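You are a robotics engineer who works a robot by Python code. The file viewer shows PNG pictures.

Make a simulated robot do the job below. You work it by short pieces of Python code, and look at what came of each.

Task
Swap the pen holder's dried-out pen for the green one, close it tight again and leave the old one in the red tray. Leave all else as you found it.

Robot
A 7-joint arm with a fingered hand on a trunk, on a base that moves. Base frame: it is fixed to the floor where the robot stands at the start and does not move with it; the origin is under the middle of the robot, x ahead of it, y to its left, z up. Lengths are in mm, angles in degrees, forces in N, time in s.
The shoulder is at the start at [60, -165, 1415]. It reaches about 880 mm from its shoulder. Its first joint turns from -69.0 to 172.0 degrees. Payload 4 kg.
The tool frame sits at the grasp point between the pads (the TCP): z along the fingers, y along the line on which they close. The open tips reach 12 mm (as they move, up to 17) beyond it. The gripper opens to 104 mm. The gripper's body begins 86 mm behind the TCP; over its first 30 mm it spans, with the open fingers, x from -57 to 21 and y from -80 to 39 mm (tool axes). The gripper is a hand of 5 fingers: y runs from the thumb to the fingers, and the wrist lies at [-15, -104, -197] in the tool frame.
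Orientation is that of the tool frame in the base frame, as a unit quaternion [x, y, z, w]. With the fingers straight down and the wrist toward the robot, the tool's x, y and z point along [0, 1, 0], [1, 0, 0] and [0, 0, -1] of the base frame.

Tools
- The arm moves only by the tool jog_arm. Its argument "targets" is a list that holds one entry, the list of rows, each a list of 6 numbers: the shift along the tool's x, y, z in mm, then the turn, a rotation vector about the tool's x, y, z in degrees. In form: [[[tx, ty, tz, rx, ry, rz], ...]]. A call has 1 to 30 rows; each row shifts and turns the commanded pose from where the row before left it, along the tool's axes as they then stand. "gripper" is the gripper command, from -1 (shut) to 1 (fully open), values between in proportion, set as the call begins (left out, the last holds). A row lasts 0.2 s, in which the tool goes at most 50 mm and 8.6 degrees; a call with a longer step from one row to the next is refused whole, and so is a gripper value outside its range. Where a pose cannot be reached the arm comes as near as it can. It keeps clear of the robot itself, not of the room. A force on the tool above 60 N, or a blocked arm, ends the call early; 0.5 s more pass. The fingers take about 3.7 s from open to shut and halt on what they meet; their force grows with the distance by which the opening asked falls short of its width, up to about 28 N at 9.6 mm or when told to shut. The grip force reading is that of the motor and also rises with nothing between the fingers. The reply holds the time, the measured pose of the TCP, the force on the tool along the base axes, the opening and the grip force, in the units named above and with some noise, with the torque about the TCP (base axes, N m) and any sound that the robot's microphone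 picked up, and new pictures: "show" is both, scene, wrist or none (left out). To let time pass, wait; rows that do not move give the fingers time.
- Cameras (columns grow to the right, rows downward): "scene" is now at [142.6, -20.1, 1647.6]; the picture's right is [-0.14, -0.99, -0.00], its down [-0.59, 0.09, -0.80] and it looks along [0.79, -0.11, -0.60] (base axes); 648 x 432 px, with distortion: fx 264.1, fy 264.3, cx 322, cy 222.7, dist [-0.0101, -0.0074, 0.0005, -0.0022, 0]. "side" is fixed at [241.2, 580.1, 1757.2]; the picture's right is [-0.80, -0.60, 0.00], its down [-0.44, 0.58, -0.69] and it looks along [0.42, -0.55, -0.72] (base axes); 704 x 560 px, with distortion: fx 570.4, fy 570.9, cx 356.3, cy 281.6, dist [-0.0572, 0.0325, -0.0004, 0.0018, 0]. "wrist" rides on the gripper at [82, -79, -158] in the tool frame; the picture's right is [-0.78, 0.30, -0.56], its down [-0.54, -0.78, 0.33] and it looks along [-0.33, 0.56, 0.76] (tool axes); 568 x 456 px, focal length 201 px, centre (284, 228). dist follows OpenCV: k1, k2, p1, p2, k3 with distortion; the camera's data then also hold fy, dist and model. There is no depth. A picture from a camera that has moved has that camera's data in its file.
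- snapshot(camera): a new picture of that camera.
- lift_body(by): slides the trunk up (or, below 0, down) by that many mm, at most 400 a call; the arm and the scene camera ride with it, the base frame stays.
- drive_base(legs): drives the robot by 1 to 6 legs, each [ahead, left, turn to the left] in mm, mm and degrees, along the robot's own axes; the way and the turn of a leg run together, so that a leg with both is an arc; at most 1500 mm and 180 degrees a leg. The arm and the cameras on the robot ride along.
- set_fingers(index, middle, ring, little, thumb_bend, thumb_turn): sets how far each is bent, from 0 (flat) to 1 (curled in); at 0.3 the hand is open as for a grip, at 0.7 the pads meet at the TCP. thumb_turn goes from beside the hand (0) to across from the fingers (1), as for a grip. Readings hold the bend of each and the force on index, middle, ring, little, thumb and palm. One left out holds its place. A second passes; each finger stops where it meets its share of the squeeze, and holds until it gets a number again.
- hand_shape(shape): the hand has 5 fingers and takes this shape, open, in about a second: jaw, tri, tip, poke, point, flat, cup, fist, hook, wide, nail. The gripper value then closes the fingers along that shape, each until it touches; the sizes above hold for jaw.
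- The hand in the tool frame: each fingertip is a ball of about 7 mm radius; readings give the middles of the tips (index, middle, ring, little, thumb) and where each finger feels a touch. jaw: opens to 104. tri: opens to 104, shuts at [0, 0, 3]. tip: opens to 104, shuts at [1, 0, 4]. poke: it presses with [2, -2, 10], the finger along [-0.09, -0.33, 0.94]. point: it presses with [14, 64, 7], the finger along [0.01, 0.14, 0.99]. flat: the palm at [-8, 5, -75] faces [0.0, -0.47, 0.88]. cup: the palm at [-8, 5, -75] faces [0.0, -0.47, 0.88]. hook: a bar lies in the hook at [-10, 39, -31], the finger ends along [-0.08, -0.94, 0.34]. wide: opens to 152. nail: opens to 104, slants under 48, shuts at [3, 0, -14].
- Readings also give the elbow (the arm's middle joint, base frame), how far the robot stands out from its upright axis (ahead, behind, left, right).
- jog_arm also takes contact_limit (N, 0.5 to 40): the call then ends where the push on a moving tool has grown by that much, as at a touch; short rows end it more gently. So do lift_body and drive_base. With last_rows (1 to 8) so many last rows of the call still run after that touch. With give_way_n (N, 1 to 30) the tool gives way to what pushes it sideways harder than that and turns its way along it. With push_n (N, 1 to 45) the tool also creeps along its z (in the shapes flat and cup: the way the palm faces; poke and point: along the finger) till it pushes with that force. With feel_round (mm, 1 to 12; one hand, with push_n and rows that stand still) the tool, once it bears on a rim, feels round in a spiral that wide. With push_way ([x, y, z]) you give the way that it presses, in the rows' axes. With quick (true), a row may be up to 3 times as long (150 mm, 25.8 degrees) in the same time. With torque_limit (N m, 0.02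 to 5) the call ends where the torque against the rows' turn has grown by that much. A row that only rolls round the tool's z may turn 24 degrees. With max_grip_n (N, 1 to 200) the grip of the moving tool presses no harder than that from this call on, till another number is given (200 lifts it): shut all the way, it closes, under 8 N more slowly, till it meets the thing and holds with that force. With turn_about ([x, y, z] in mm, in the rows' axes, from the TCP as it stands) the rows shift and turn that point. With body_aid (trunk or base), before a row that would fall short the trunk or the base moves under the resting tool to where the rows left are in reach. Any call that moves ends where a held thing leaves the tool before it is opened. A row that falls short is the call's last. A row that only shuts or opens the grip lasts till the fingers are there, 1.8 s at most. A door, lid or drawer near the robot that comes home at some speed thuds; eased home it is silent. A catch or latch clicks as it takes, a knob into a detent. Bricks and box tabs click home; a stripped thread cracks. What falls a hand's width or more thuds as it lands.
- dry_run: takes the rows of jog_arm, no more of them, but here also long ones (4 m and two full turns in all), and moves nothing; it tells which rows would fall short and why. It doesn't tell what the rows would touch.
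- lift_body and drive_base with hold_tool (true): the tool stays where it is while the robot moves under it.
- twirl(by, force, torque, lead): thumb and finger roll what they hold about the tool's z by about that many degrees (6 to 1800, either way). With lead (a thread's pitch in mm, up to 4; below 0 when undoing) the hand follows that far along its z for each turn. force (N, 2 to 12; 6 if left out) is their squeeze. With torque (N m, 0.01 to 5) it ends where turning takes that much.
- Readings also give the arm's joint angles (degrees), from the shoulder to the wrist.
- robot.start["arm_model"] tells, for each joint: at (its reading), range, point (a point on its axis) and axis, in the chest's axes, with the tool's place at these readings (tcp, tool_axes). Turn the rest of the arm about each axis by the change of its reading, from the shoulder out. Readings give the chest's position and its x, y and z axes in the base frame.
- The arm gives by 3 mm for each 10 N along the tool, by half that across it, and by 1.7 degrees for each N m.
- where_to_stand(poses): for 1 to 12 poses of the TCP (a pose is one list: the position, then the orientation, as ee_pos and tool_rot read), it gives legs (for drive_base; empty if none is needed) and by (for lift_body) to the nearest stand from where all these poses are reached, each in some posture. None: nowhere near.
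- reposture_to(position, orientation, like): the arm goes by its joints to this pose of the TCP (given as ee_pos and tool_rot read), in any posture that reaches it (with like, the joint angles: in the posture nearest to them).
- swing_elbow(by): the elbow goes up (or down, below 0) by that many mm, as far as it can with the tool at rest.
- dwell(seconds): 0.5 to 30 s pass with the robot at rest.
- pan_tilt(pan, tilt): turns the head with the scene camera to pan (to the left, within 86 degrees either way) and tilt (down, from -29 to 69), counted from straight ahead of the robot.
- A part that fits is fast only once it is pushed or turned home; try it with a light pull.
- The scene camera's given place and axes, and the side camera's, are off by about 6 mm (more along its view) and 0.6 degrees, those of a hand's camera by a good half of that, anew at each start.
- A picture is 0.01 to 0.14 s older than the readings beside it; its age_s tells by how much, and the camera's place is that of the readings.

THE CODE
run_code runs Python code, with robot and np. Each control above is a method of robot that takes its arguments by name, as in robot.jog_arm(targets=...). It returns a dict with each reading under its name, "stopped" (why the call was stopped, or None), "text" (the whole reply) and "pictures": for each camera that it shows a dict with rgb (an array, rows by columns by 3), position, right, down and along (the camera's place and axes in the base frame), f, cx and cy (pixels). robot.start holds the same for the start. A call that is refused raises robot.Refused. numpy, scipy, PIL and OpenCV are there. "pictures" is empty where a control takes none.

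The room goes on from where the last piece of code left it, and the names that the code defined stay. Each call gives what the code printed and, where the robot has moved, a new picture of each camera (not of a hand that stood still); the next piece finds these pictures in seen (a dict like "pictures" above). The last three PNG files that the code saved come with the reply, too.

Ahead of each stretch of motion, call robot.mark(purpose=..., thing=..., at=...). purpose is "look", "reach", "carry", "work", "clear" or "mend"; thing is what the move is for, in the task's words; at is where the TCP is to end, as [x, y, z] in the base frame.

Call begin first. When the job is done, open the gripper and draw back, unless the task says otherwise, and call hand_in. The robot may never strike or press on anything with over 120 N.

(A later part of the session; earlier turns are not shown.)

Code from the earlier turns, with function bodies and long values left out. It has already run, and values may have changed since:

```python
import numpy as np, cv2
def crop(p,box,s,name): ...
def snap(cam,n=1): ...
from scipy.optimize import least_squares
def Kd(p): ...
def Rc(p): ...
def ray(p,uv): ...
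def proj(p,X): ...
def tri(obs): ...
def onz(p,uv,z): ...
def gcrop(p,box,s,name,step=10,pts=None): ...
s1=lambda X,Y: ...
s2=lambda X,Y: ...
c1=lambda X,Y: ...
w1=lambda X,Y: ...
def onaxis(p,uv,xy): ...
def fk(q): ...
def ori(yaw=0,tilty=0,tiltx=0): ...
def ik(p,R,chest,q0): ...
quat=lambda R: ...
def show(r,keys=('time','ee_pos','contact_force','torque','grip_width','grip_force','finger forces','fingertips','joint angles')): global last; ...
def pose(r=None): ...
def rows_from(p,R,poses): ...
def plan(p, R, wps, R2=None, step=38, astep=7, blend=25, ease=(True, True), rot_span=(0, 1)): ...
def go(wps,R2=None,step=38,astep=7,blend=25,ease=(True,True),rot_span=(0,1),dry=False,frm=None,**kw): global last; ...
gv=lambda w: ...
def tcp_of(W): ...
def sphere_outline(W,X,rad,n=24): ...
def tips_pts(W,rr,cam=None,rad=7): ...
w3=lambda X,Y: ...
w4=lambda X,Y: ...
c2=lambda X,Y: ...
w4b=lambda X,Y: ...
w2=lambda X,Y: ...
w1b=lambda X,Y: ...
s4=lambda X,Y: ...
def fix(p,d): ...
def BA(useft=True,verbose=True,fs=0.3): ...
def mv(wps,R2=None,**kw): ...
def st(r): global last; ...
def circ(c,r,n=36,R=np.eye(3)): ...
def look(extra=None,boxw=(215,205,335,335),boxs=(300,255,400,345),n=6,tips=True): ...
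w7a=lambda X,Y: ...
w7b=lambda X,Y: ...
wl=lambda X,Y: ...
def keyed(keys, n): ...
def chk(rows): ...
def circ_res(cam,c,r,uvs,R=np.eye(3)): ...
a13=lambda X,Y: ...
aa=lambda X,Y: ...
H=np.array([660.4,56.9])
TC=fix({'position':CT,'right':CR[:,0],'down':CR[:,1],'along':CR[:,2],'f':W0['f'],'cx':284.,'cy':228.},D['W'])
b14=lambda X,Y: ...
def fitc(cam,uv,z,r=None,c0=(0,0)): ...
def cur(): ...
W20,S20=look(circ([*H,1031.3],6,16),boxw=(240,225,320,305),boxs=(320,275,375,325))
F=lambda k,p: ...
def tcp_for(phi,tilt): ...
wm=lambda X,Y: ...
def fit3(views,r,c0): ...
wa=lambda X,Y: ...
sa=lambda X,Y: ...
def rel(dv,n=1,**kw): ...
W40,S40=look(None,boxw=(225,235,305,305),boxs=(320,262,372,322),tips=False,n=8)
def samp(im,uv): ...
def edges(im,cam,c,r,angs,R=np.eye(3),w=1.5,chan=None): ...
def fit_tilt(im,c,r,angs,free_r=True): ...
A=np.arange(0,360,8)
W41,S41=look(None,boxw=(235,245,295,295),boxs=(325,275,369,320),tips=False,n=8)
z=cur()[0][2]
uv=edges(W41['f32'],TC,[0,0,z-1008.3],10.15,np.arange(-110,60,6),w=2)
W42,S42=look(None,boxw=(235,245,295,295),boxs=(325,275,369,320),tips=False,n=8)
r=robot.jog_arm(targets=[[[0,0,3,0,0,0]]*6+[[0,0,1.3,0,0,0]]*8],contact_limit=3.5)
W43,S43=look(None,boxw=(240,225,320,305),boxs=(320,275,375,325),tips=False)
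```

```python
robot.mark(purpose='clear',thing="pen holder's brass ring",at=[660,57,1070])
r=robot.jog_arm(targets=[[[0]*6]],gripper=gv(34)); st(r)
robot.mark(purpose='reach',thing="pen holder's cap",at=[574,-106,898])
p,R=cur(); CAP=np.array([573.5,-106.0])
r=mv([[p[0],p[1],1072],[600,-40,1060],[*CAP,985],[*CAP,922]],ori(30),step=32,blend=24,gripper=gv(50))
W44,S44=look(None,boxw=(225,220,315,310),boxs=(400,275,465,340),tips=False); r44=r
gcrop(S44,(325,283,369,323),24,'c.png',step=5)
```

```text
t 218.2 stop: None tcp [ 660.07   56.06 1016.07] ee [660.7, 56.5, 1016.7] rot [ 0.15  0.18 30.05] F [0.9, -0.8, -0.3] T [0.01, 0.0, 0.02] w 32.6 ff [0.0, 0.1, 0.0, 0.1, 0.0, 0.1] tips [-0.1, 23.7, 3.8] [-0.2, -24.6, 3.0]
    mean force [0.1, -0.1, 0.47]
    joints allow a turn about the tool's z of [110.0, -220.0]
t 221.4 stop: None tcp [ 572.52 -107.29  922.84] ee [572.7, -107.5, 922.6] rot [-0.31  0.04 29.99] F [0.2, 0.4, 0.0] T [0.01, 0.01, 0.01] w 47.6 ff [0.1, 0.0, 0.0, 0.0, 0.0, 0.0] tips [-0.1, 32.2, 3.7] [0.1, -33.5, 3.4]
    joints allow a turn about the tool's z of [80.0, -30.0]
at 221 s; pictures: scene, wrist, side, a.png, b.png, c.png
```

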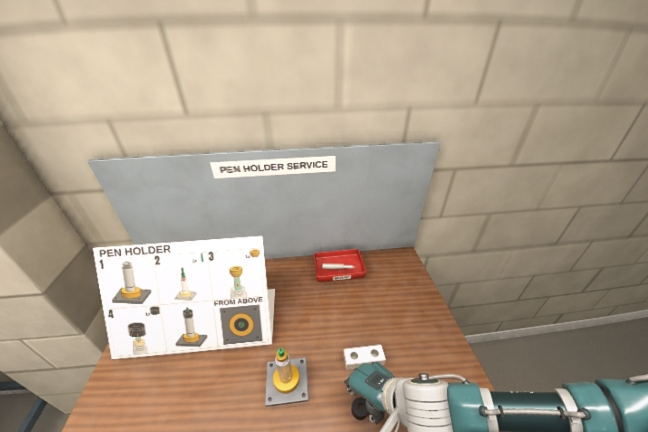

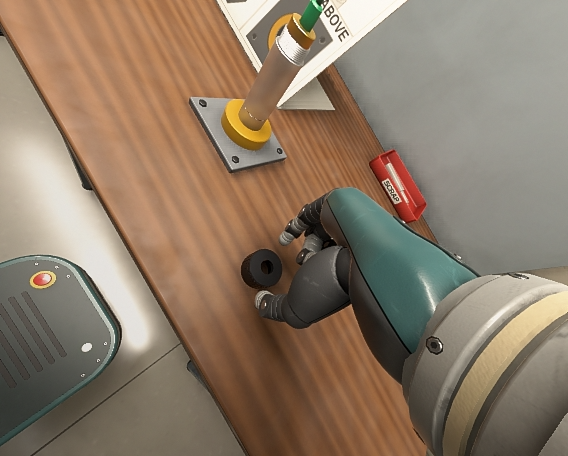

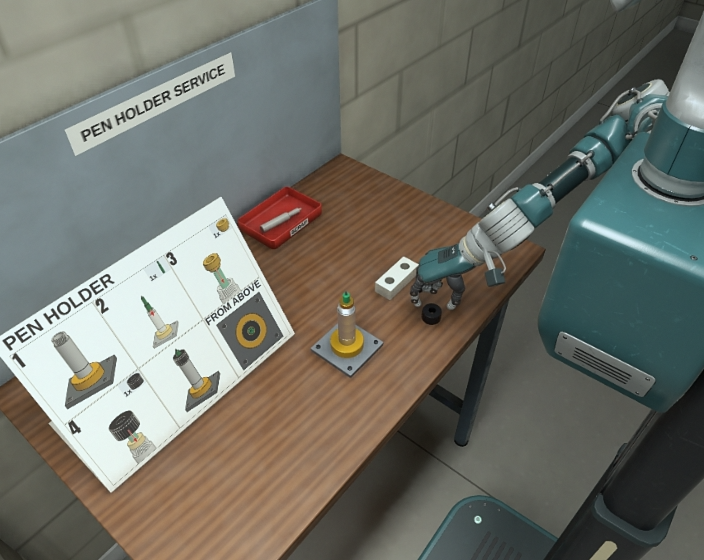

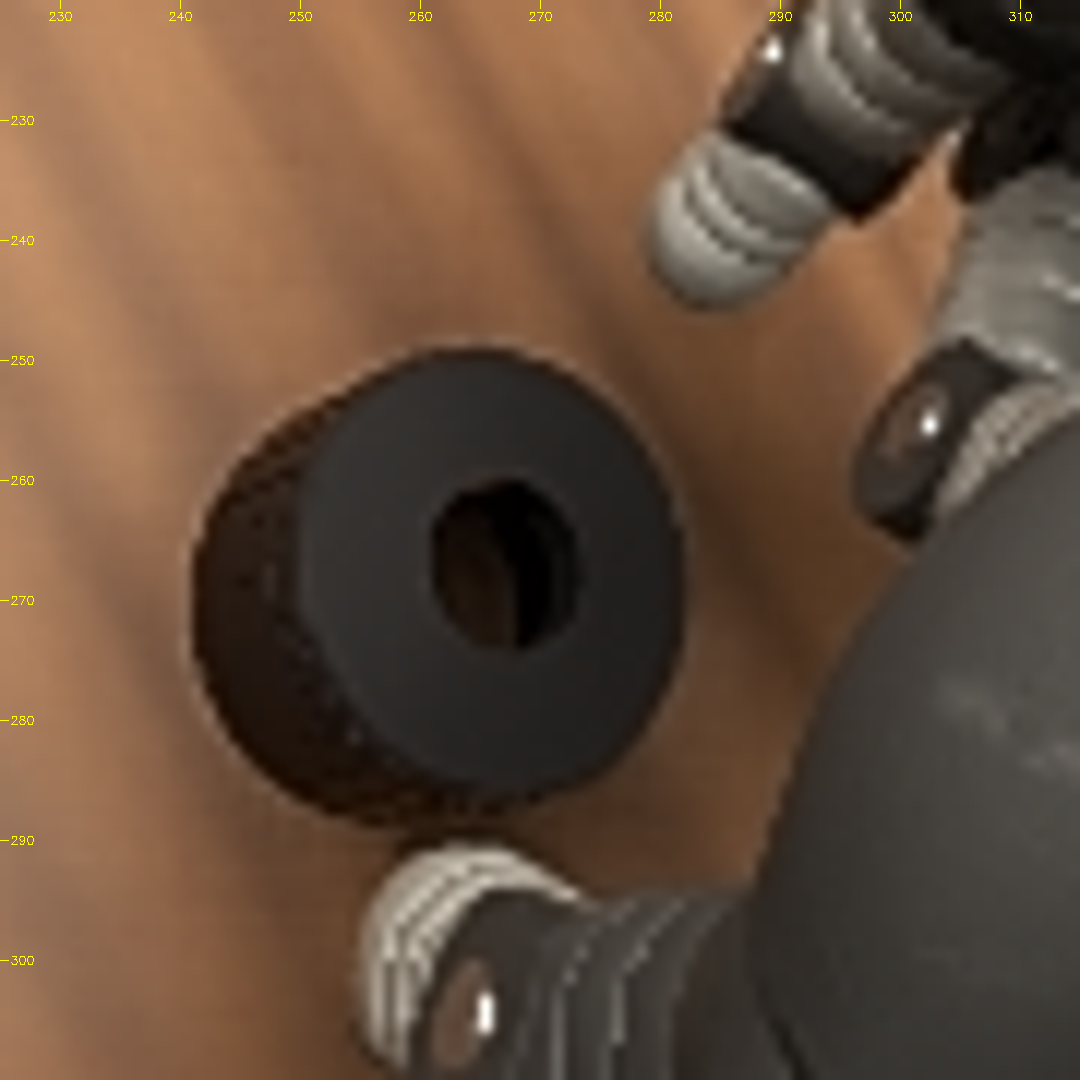

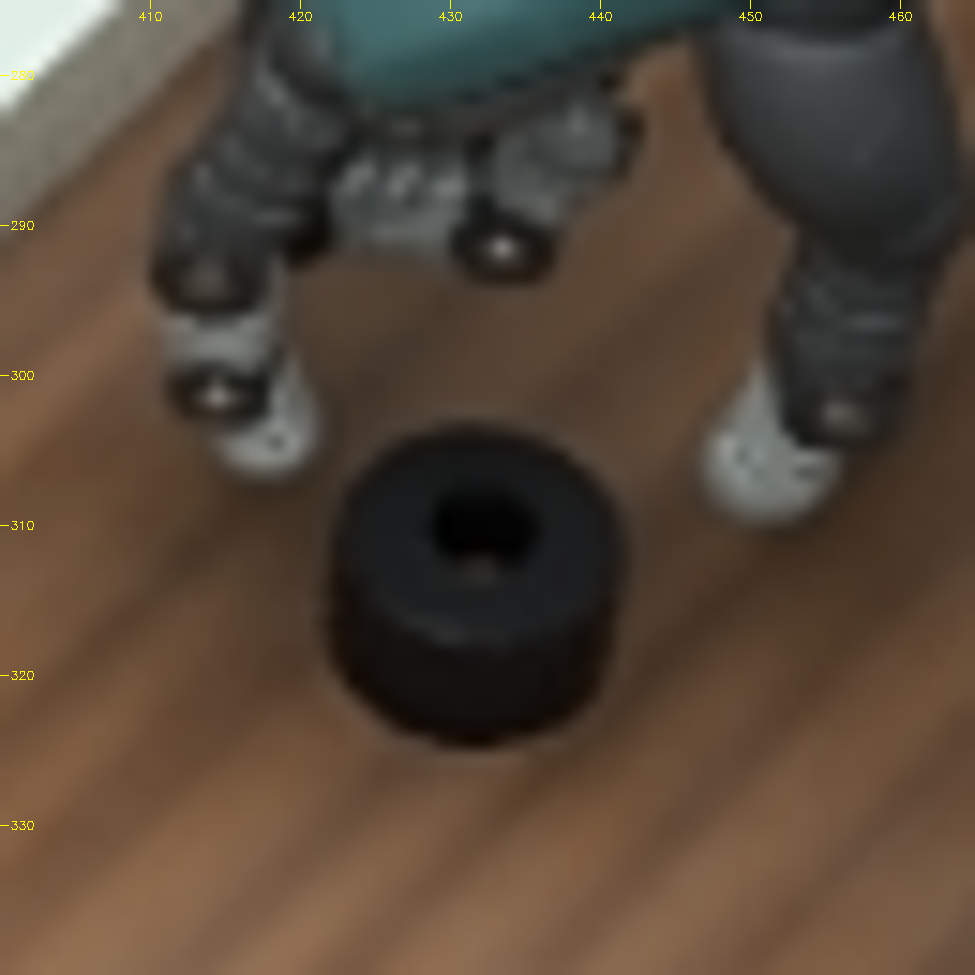

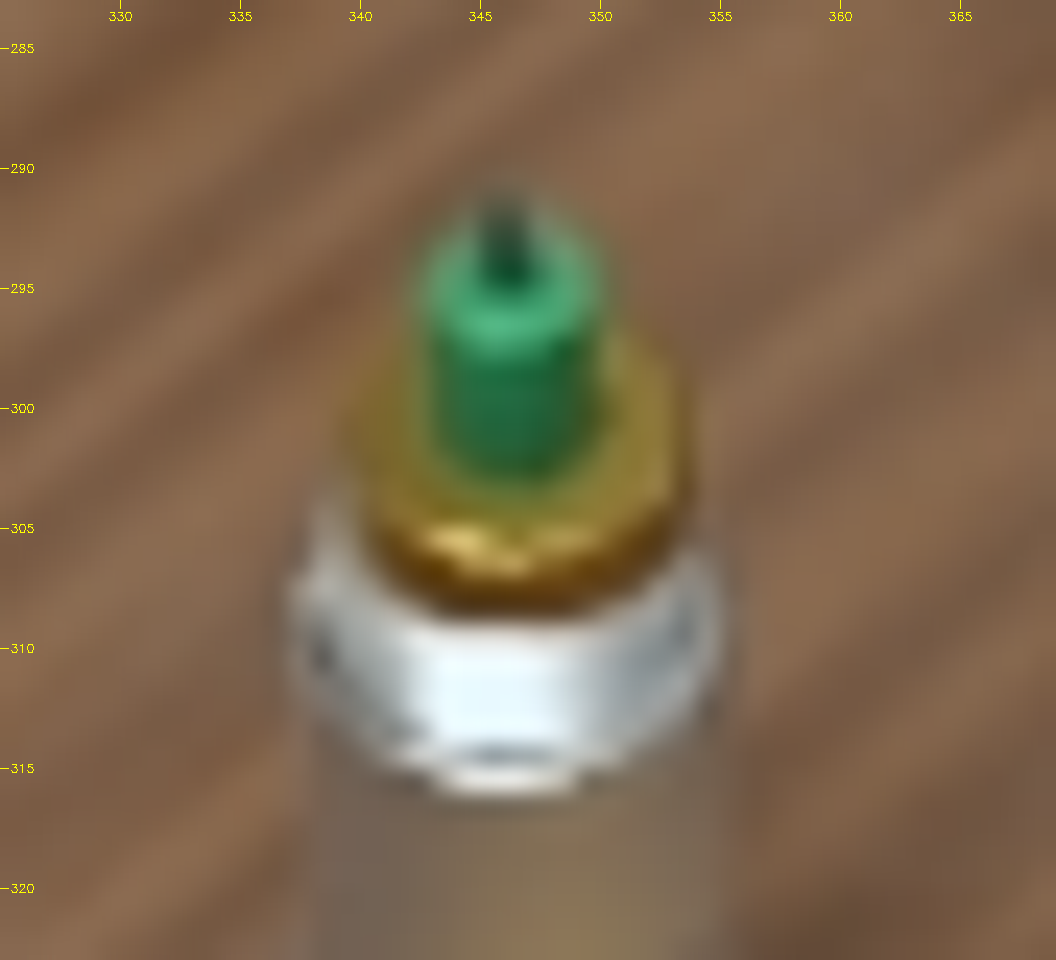

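```python
c=onz(TC,(267.1,267.1),20); print(c)
p,R=cur(); tg=p+R@c-ori(30)@np.array([0,-0.3,-4.5]); print(tg)
r=mv([[tg[0],tg[1],912],tg],ori(30),step=7,blend=4)
W45,S45=look(None,boxw=(225,220,315,310),boxs=(400,275,465,340),tips=False); r45=r
z=cur()[0][2]-902.7; uv=edges(W45['f32'],TC,[0,-.3,z],7.3,A,w=3); print(z,fitc(TC,uv,z))
```

```text
[ 0.78  1.5  20.  ]
[ 573.7  -105.82  898.33]
t 223.0 stop: None tcp [ 573.75 -104.65  897.88] ee [574.0, -104.0, 898.0] rot [ 0.22 -0.19 30.09] F [0.5, -0.4, -0.8] T [-0.01, -0.01, 0.0] w 47.6 ff [0.0, 0.1, 0.0, 0.1, 0.0, 0.0] tips [0.3, 31.2, 4.4] [0.1, -33.5, 3.4]
    joints allow a turn about the tool's z of [90.0, -40.0]
-4.820978164640337 (array([ 0.09, -0.75,  7.14]), np.float64(2.181052994120754))
at 223 s; pictures: scene, wrist, side, a.png, b.png
```

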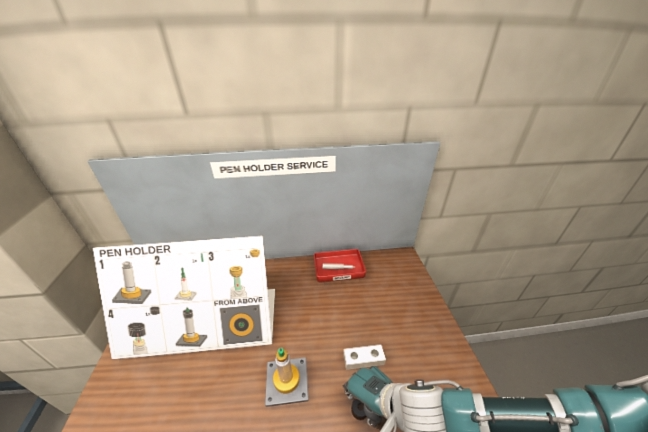

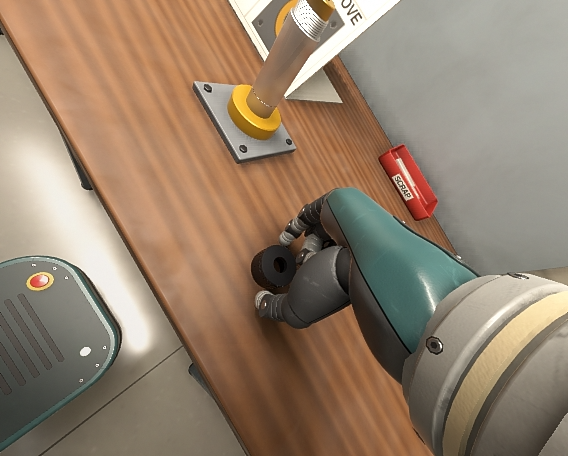

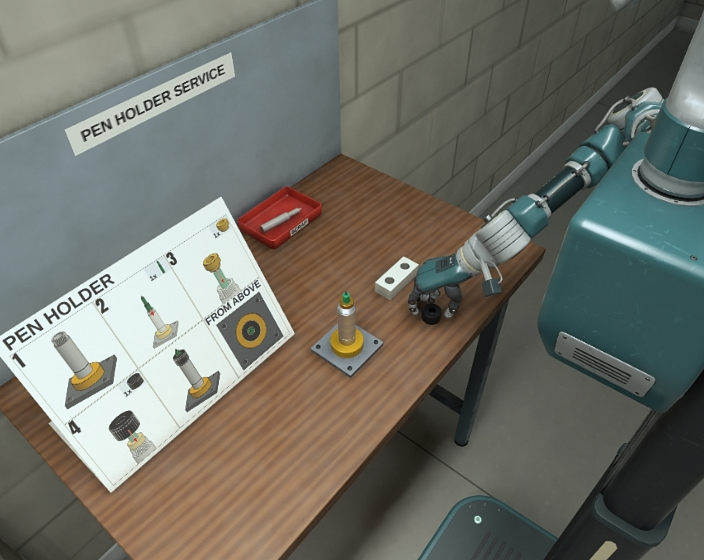

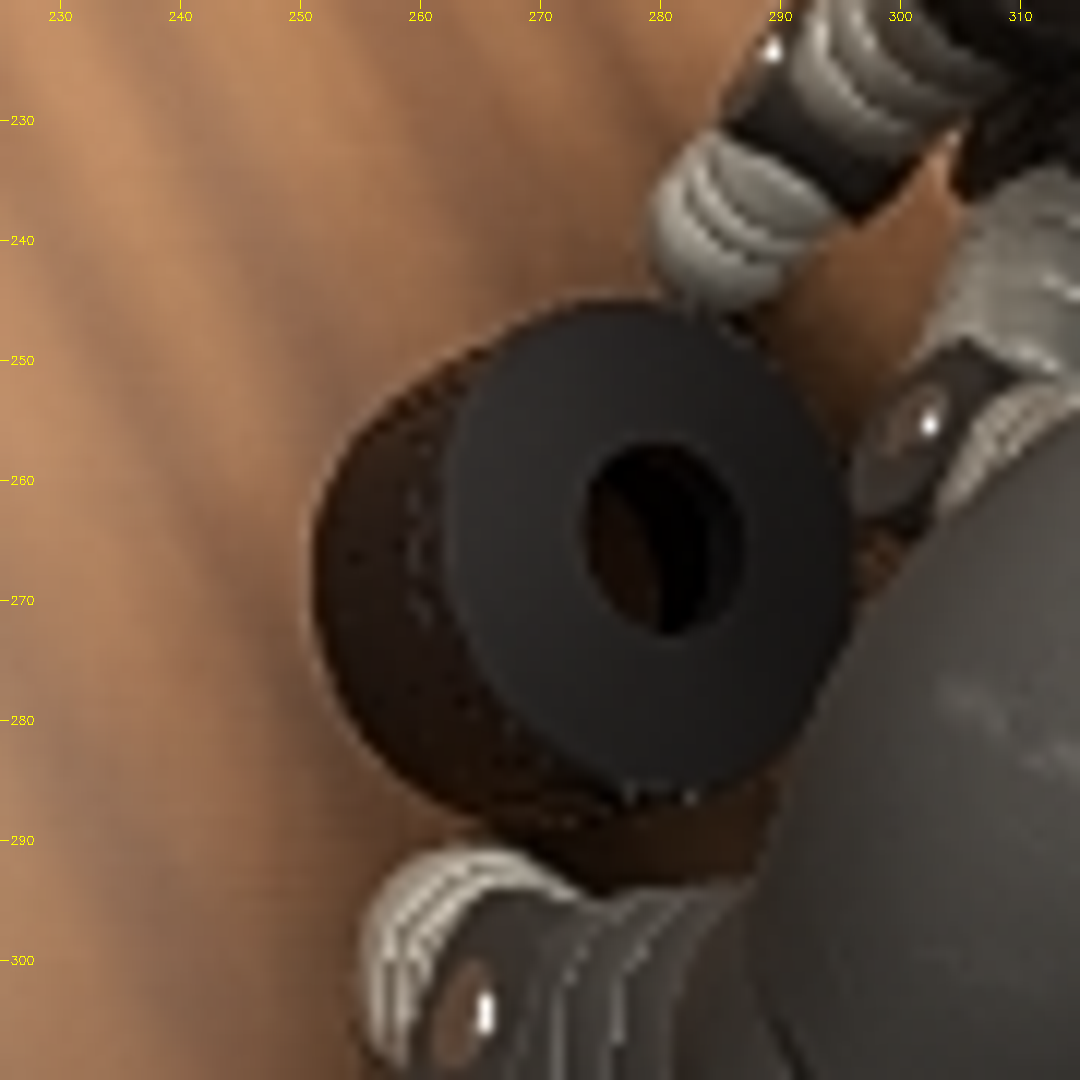

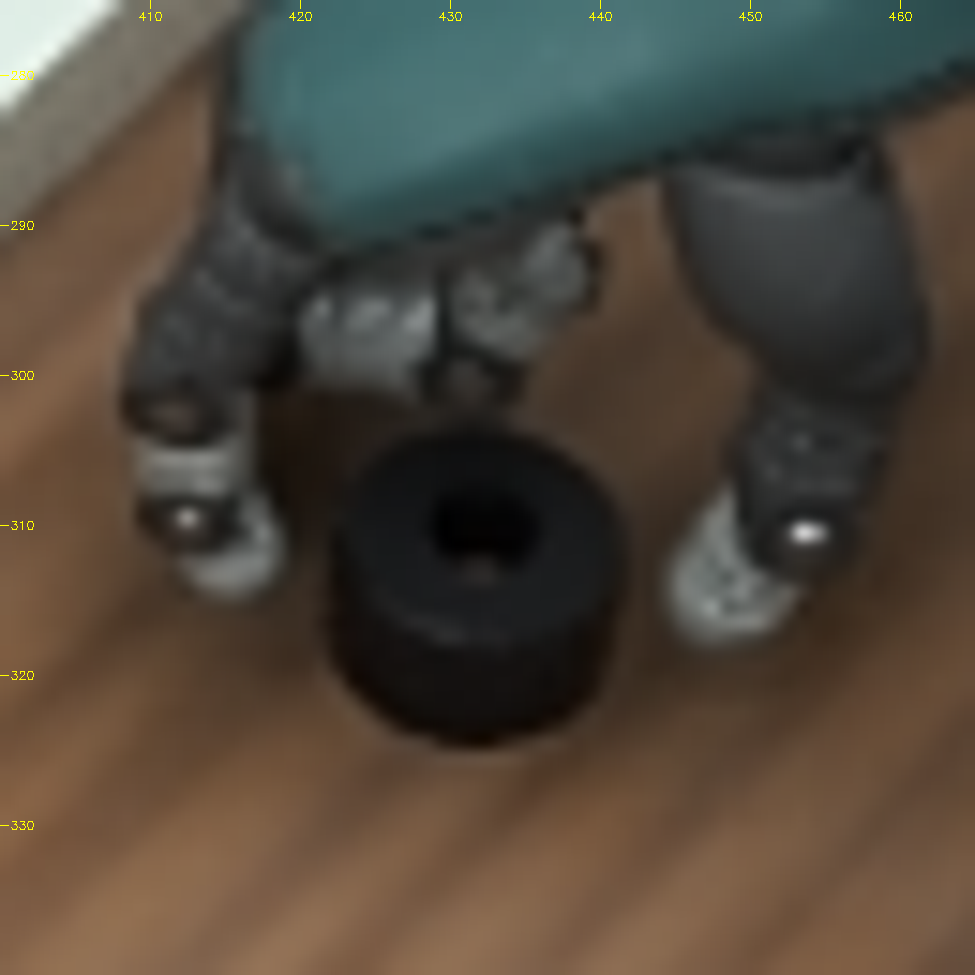

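```python
r=robot.jog_arm(targets=[[[0]*6]*2],gripper=-1,max_grip_n=10); st(r)
W46=snap('wrist',6)
if min(r['finger forces'][0],r['finger forces'][4])>3.5:
    robot.mark(purpose='carry',thing="pen holder's cap",at=[660,57,1023])
    p,R=cur()
    r=mv([[p[0],p[1],985],[612,-15,1080],[*H,1082],[*H,1068]],ori(30),step=28,blend=24)
W47,S47=look(None,boxw=(215,230,305,310),boxs=(320,262,372,322),tips=False,n=8); r47=r
```

```text
t 224.7 stop: None tcp [ 573.79 -104.73  897.73] ee [574.1, -104.1, 897.9] rot [ 0.22 -0.18 30.08] F [-0.3, -0.3, -0.5] T [-0.04, 0.02, 0.01] w 30.2 ff [9.6, 0.0, 0.0, 0.0, 9.6, 0.0] tips [-0.5, 20.4, 3.4] [-0.5, -24.7, 3.0]
    mean force [-0.07, 0.02, 0.15]
    touch [[-0.2, 16.2, 4.3], None, None, None, [0.0, -20.3, 3.2]]
    joints allow a turn about the tool's z of [90.0, -40.0]
t 227.9 stop: None tcp [ 659.04   55.99 1066.59] ee [658.6, 56.6, 1065.6] rot [ 0.11  0.08 30.02] F [-0.6, -0.4, -0.8] T [0.02, 0.0, 0.0] w 30.1 ff [9.5, 0.0, 0.0, 0.0, 9.7, 0.0] tips [-0.1, 21.4, 4.3] [-0.5, -24.7, 3.0]
    touch [[-0.3, 16.0, 3.6], None, None, None, [0.0, -20.5, 2.5]]
    joints allow a turn about the tool's z of [110.0, -220.0]
at 228 s; pictures: scene, wrist, side, a.png, b.png
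```

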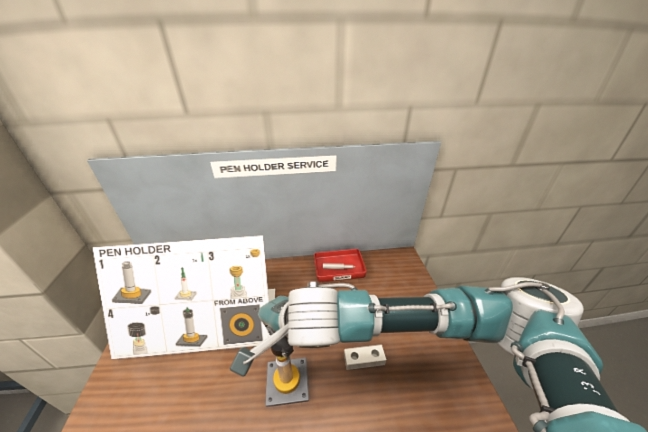

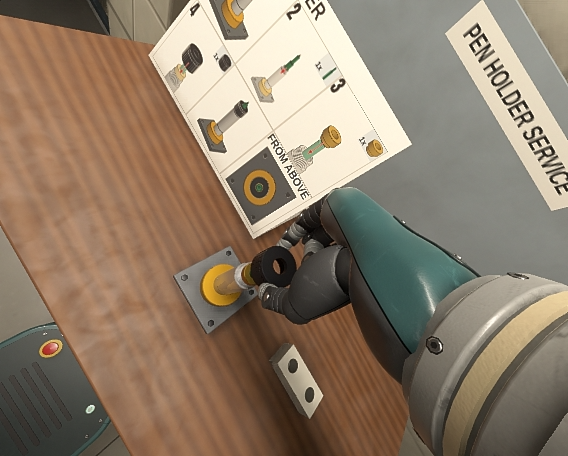

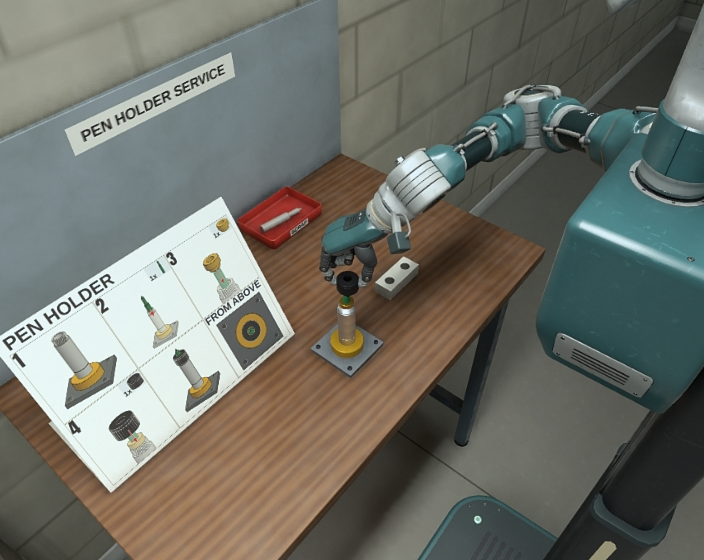

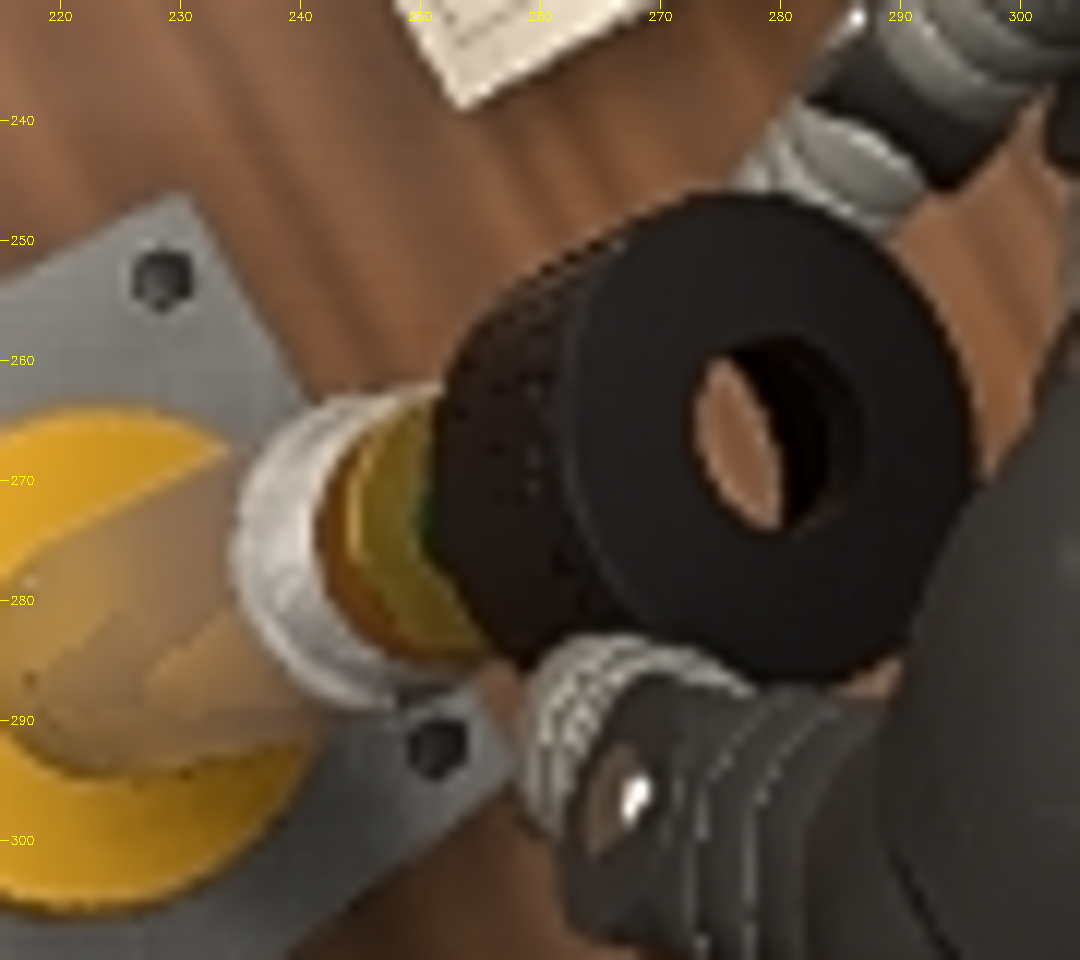

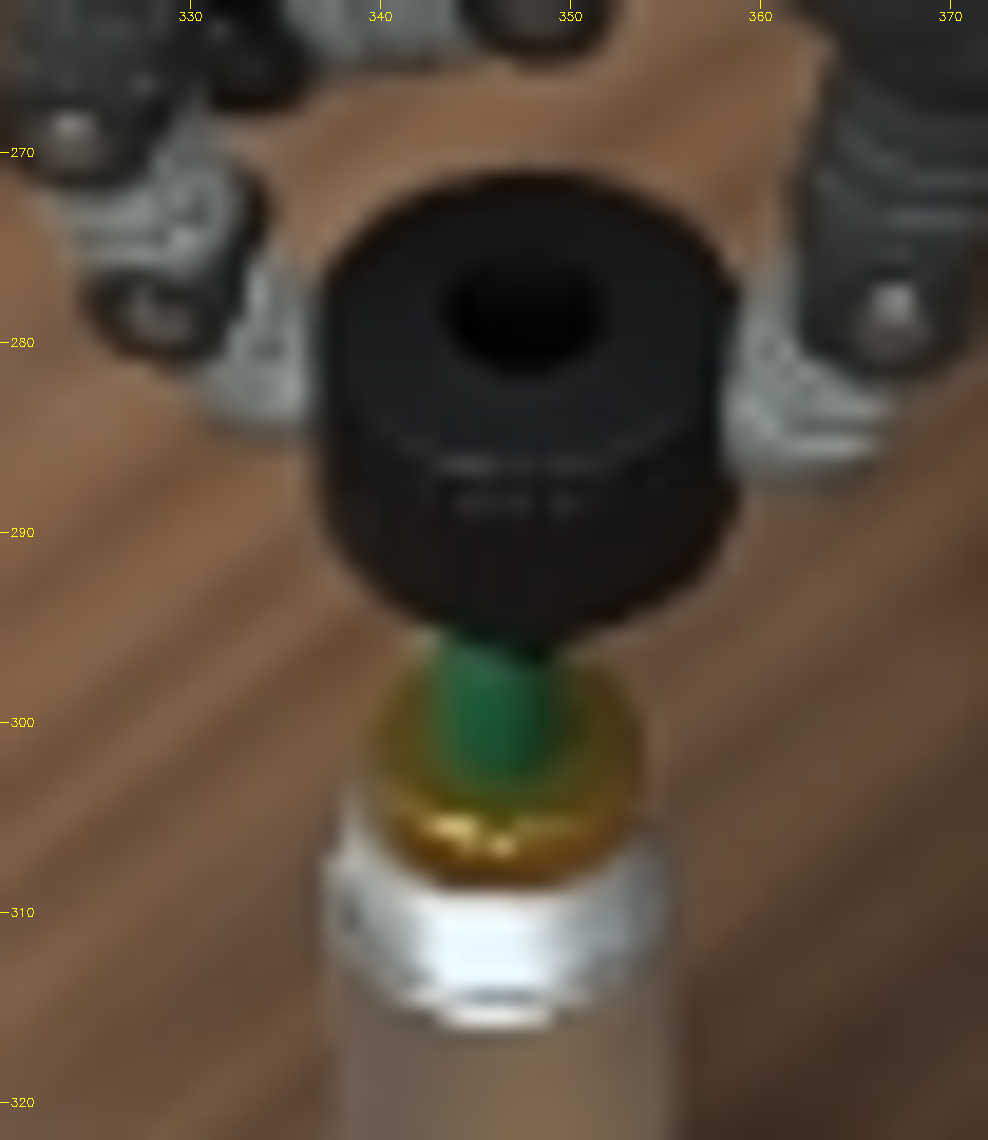

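```python
def tube_in_tool(W,ztcp,c0=(0,0)):
    z=ztcp-996.0; c=np.array(c0,float)
    for i in range(2):
        uv=edges(W['f32'],TC,[*c,z],15.7,np.arange(-120,30,5),w=2.5 if i==0 else 1.2,chan=(-.3,0,1))
        s=least_squares(lambda x:circ_res(TC,[x[0]-10,x[1]-10,z],15.7,uv),c+10,diff_step=1e-3,loss='cauchy',f_scale=.3); c=s.x-10
    return c,np.median(np.abs(s.fun))
for n,W,z in (('40',W40,1064.5),('41',W41,1048.6),('42',W42,1040.9),('43',W43,1016.6),('20',W20,1026.1),('47',W47,1066.1)): print(n,tube_in_tool(W,z))
print('cap',onz(TC,(215+778/12,230+432/12),-4.8))
r=robot.jog_arm(targets=[[[-0.2,1.5,4,0,0,0]]*2+[[0,0,4.5,0,0,0]]*4+[[0,0,3,0,0,0]]],contact_limit=3); st(r)
W48,S48=look(None,boxw=(225,230,305,305),boxs=(320,270,372,325),tips=False,n=8); r48=r
print(tube_in_tool(W48,cur()[0][2],(0,-2)))
```

```text
40 (array([0.18, 0.53]), np.float64(0.09624115544550528))
41 (array([-1.45,  0.01]), np.float64(0.1913252443957149))
42 (array([-0.16,  0.25]), np.float64(0.13982824203610586))
43 (array([-0.14,  0.29]), np.float64(0.11965297170727235))
20 (array([0.59, 0.42]), np.float64(0.19871353579513118))
47 (array([-0.36,  1.08]), np.float64(0.12794487773897248))
cap [ 0.05 -2.13 -4.8 ]
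t 229.8 stop: None tcp [ 662.61   58.15 1039.81] ee [663.0, 59.1, 1040.2] rot [ 0.1   0.04 29.96] F [-0.4, -0.7, -0.3] T [0.0, 0.01, 0.0] w 30.1 ff [9.6, 0.2, 0.0, 0.0, 9.5, 0.0] tips [-0.1, 21.4, 4.3] [-0.5, -24.7, 3.0]
    touch [[0.2, 16.0, 4.1], None, None, None, [0.3, -20.2, 1.9]]
    joints allow a turn about the tool's z of [110.0, -220.0]
(array([ 0.09, -2.98]), np.float64(0.11901218787153528))
at 230 s; pictures: scene, wrist, side, a.png, b.png
```

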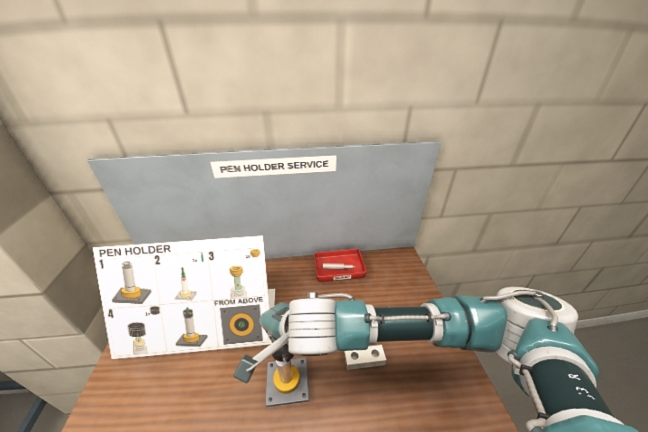

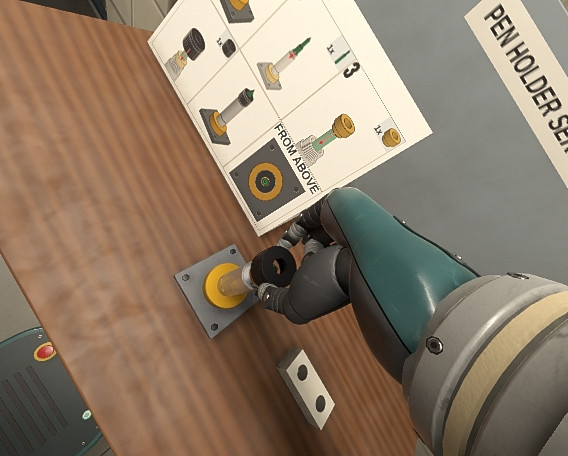

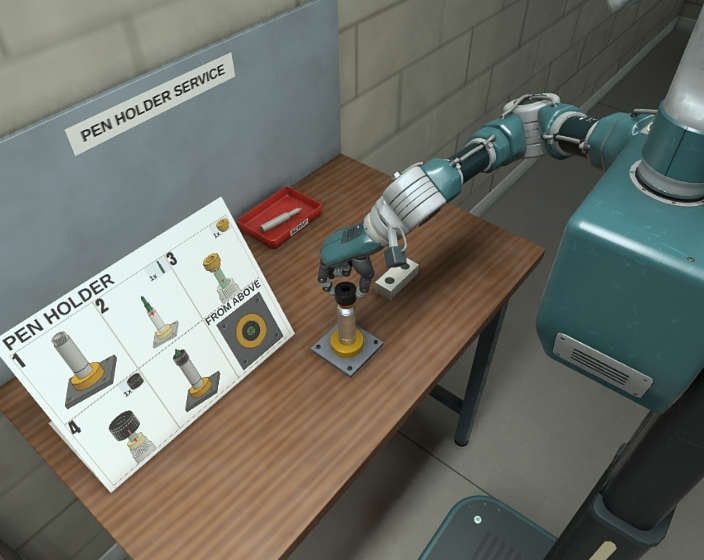

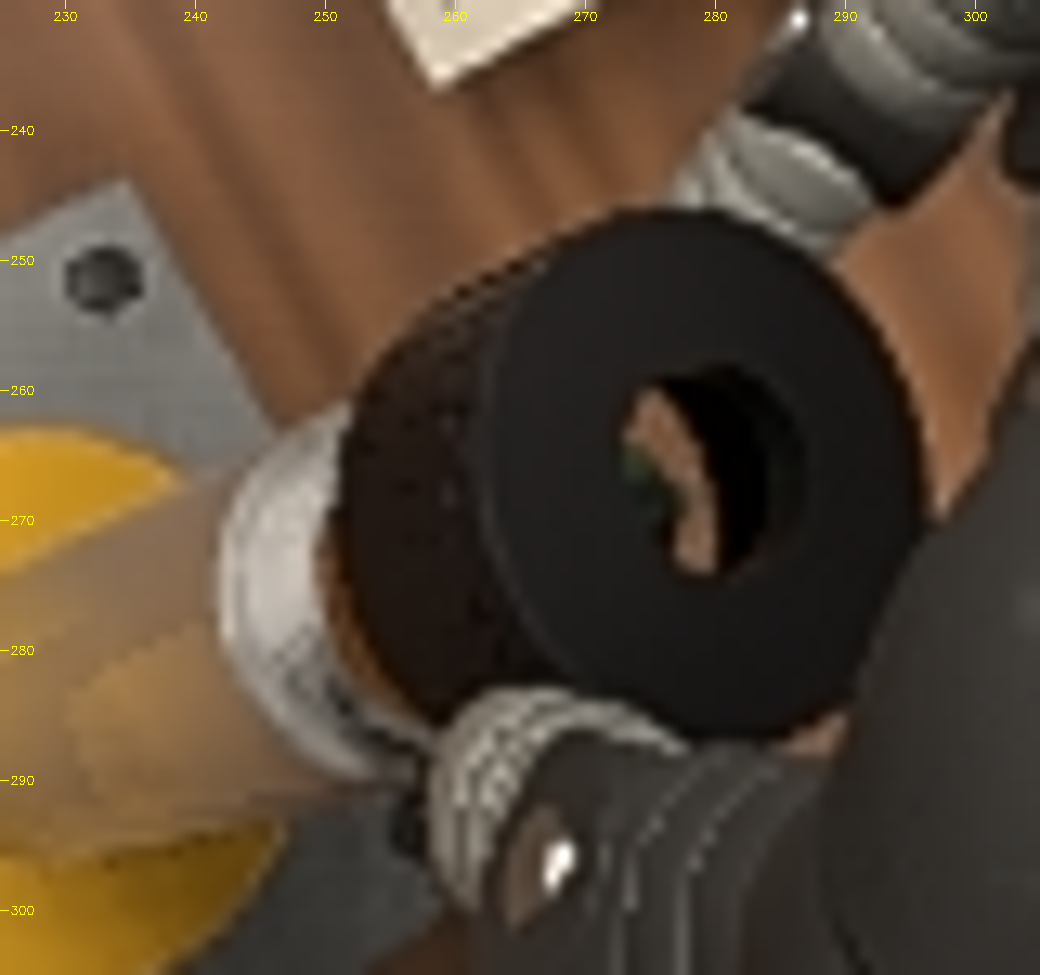

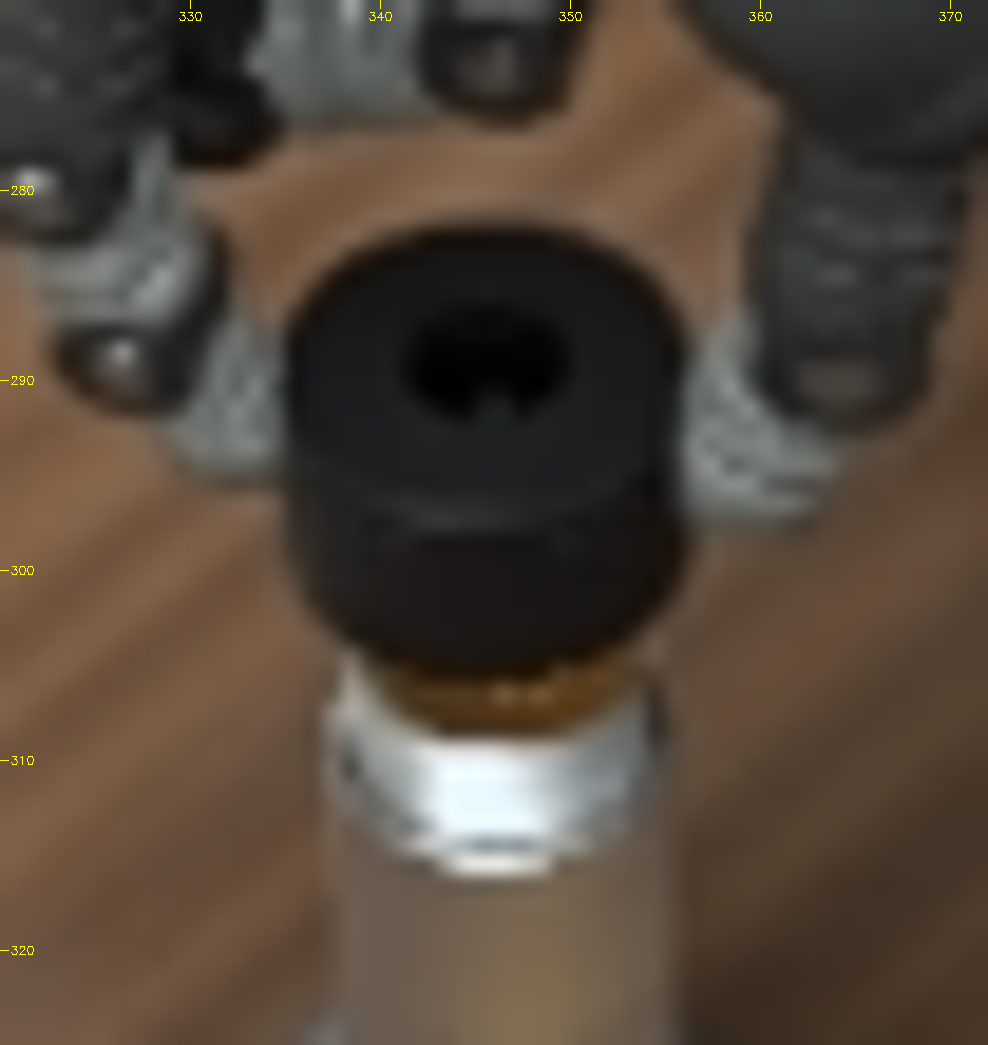

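```python
r=robot.jog_arm(targets=[[[0,-0.9,1.5,0,0,0]]+[[0,0,1.5,0,0,0]]*14],contact_limit=3); st(r)
W49,S49=look(None,boxw=(225,230,305,305),boxs=(320,270,372,325),tips=False,n=8); r49=r
```

```text
t 233.1 stop: stopped in row 14: the force on the tool changed by as much as was asked; the commanded pose now lies on the row's line, as far along as the tool got tcp [ 662.79   57.46 1020.9 ] ee [662.5, 58.3, 1020.9] rot [ 0.12  0.   30.03] F [-0.5, -0.7, 0.0] T [-0.01, -0.04, 0.01] w 30.8 ff [9.3, 0.0, 0.1, 0.1, 10.9, 0.0] tips [0.0, 21.0, 4.6] [-0.5, -24.7, 3.0]
    touch [[0.4, 15.3, 4.0], None, None, None, [0.4, -19.3, 3.7]]
    joints allow a turn about the tool's z of [110.0, -220.0]
    stopped in row 14 the force on the tool changed by as much as was asked; the commanded pose now lies on the row's line, as far along as the tool got
at 233 s; pictures: scene, wrist, side, a.png, b.png
```

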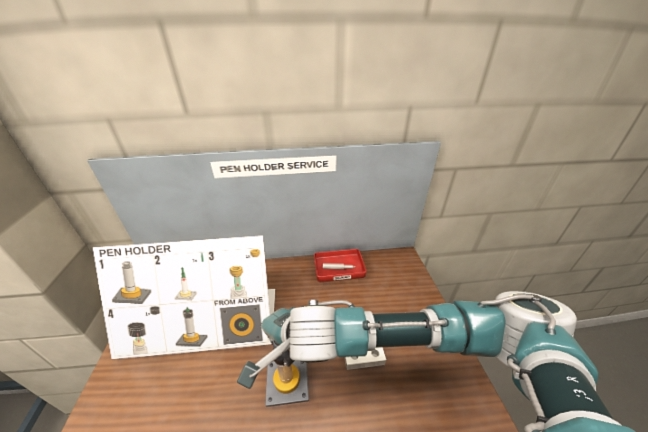

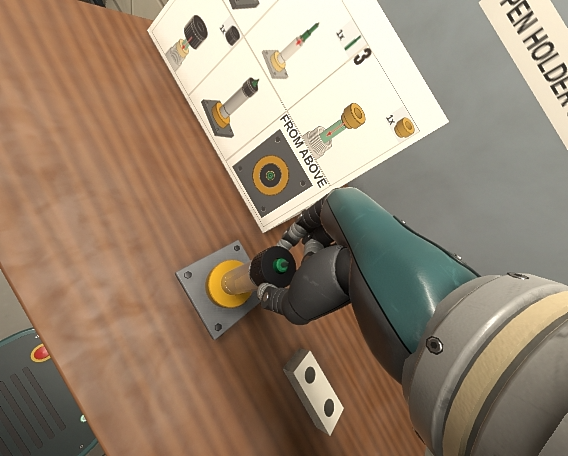

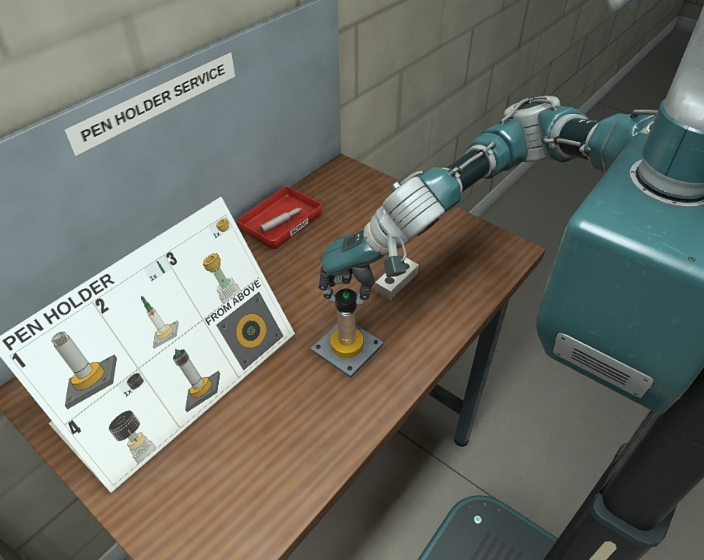

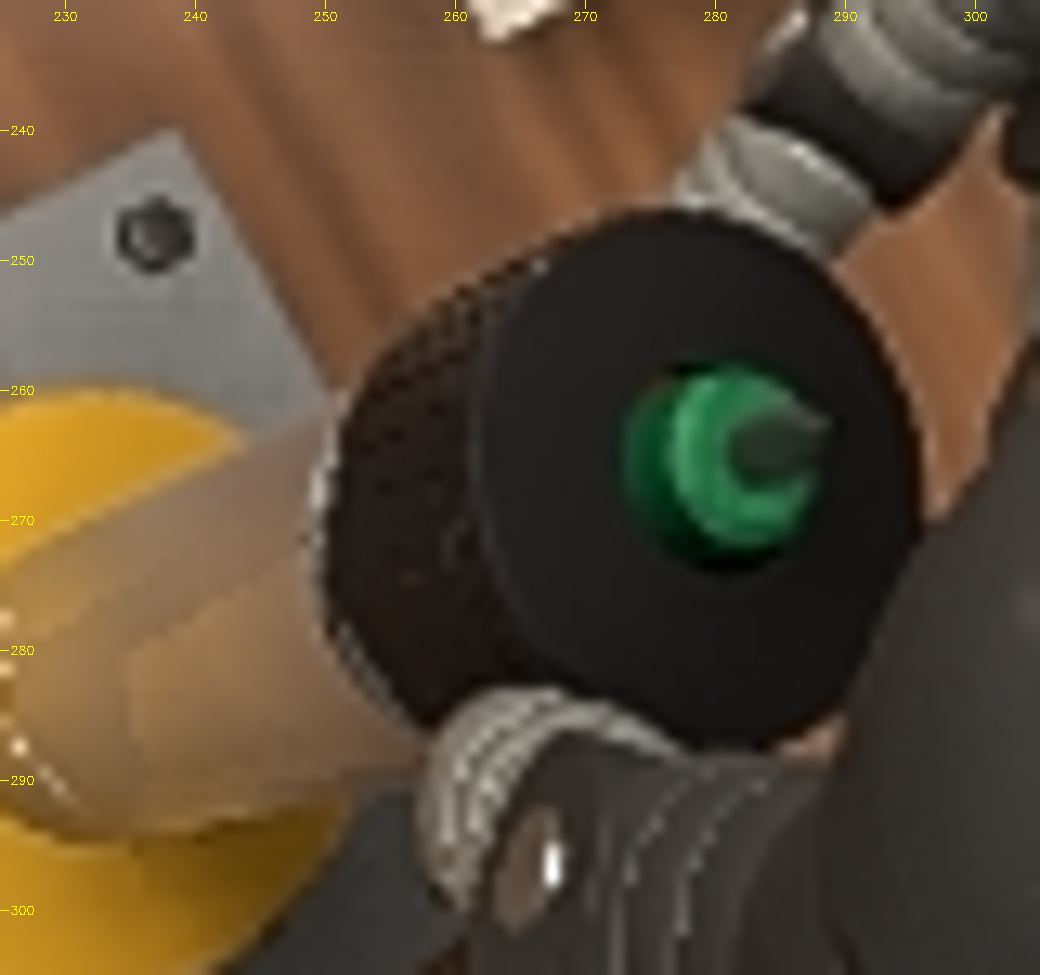

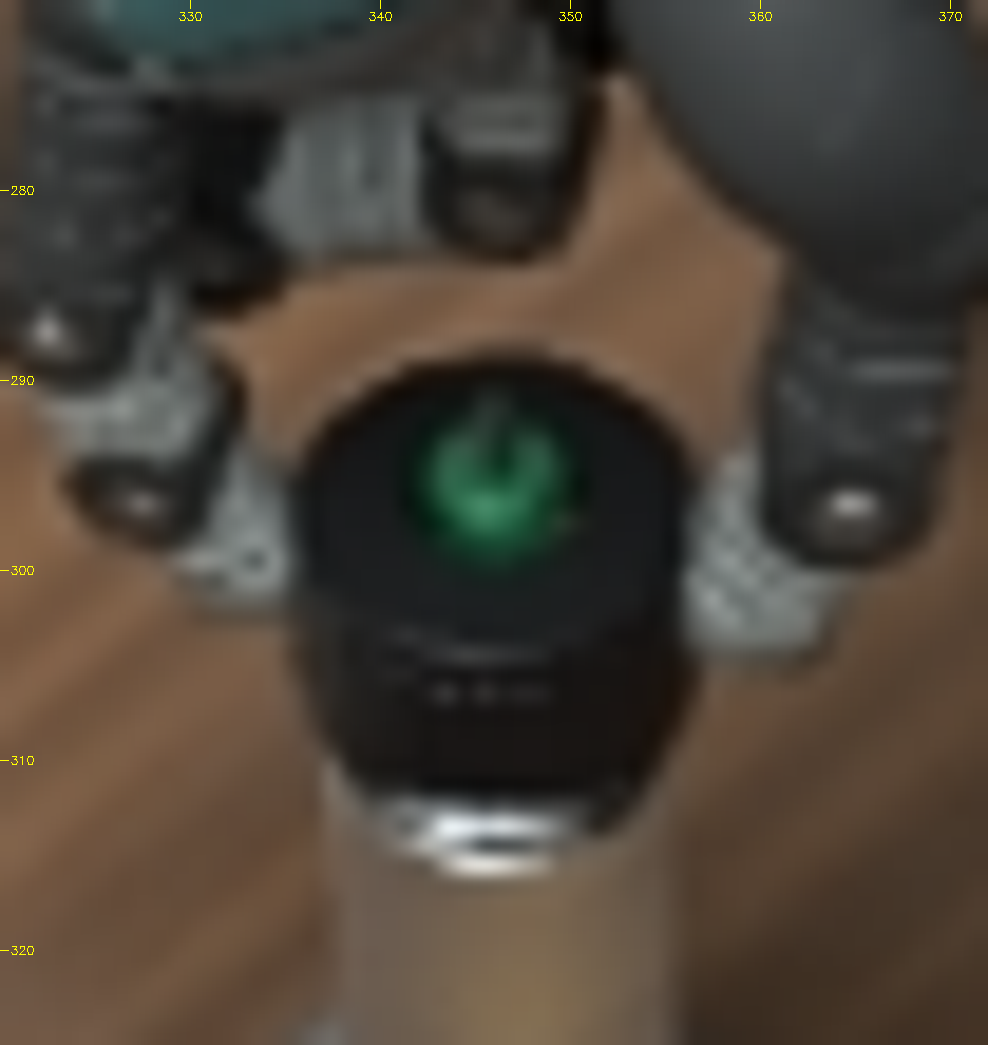

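```python
robot.mark(purpose='work',thing="pen holder's cap",at=[661,57,1015])
r=robot.jog_arm(targets=[[[0,-1.9,0.7,0,0,0],[0]*6,[0]*6]]); st(r)
r=robot.twirl(by=560,force=8,torque=0.3,lead=1.5); st(r); print(r['text'])
W50,S50=look(None,boxw=(225,230,305,305),boxs=(320,270,372,325),tips=False,n=8); r50=r
```

```text
t 233.7 stop: None tcp [ 662.45   57.21 1020.51] ee [662.1, 58.0, 1020.5] rot [ 0.1  -0.08 30.04] F [1.1, 0.0, 2.8] T [0.03, -0.01, 0.02] w 30.9 ff [11.1, 0.0, 0.1, 0.0, 10.3, 0.0] tips [-0.1, 21.1, 3.6] [-0.5, -24.7, 3.0]
    mean force [0.7, 0.45, 1.52]
    touch [[-0.2, 16.7, 3.6], None, None, None, [-0.5, -19.8, 2.8]]
    joints allow a turn about the tool's z of [110.0, -220.0]
t 265.9 stop: None tcp [ 662.23   55.7  1017.49] ee [661.8, 56.4, 1017.2] rot [ 0.08  0.04 30.04] F [0.4, -0.2, -0.5] T [0.01, 0.03, -0.04] w 35.0 ff [0.1, 0.1, 0.0, 0.0, 0.0, 0.1] tips [8.1, 23.8, 5.4] [-9.4, -26.8, 3.0]
    fingers rolled 562.0
    strokes 16
time: 265.9
ee_pos: [661.8, 56.4, 1017.2]
tool_rot: [0.5, 0.866, 0.001, -0.001]
contact_force: [0.4, -0.2, -0.5]
torque: [0.01, 0.03, -0.04]
grip_width: 35.0
grip_force: 0.0
shape: tip
bend: [0.56, 0.96, 0.98, 0.99, 0.58, 1.0]
finger forces: [0.1, 0.1, 0.0, 0.0, 0.0, 0.1]
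fingertips: [[8.1, 23.8, 5.4], [-7.6, -2.6, -51.7], [-24.9, -5.6, -59.7], [-37.4, -6.1, -65.2], [-9.4, -26.8, 3.0]]
joint angles: [61.0, 36.8, -85.6, 122.3, 32.1, -70.3, 59.5]
elbow: [526.5, -325.0, 1218.6]
trunk travel left (down, up): [-850.0, 60.0]
robot x, y, heading: [216.1, 27.3, 0.0]
stands out: [497.0, 240.0, 240.0, 420.0]
chest position: [221.3, 26.5, 1355.4]
chest axes: [[1.0, -0.0002, -0.0024], [0.0002, 1.0, 0.002], [0.0024, -0.002, 1.0]]
head pan, tilt: [-8.3, 36.7]
fingers rolled: 562.0
strokes: 16
at 266 s; pictures: scene, wrist, side, a.png, b.png
```

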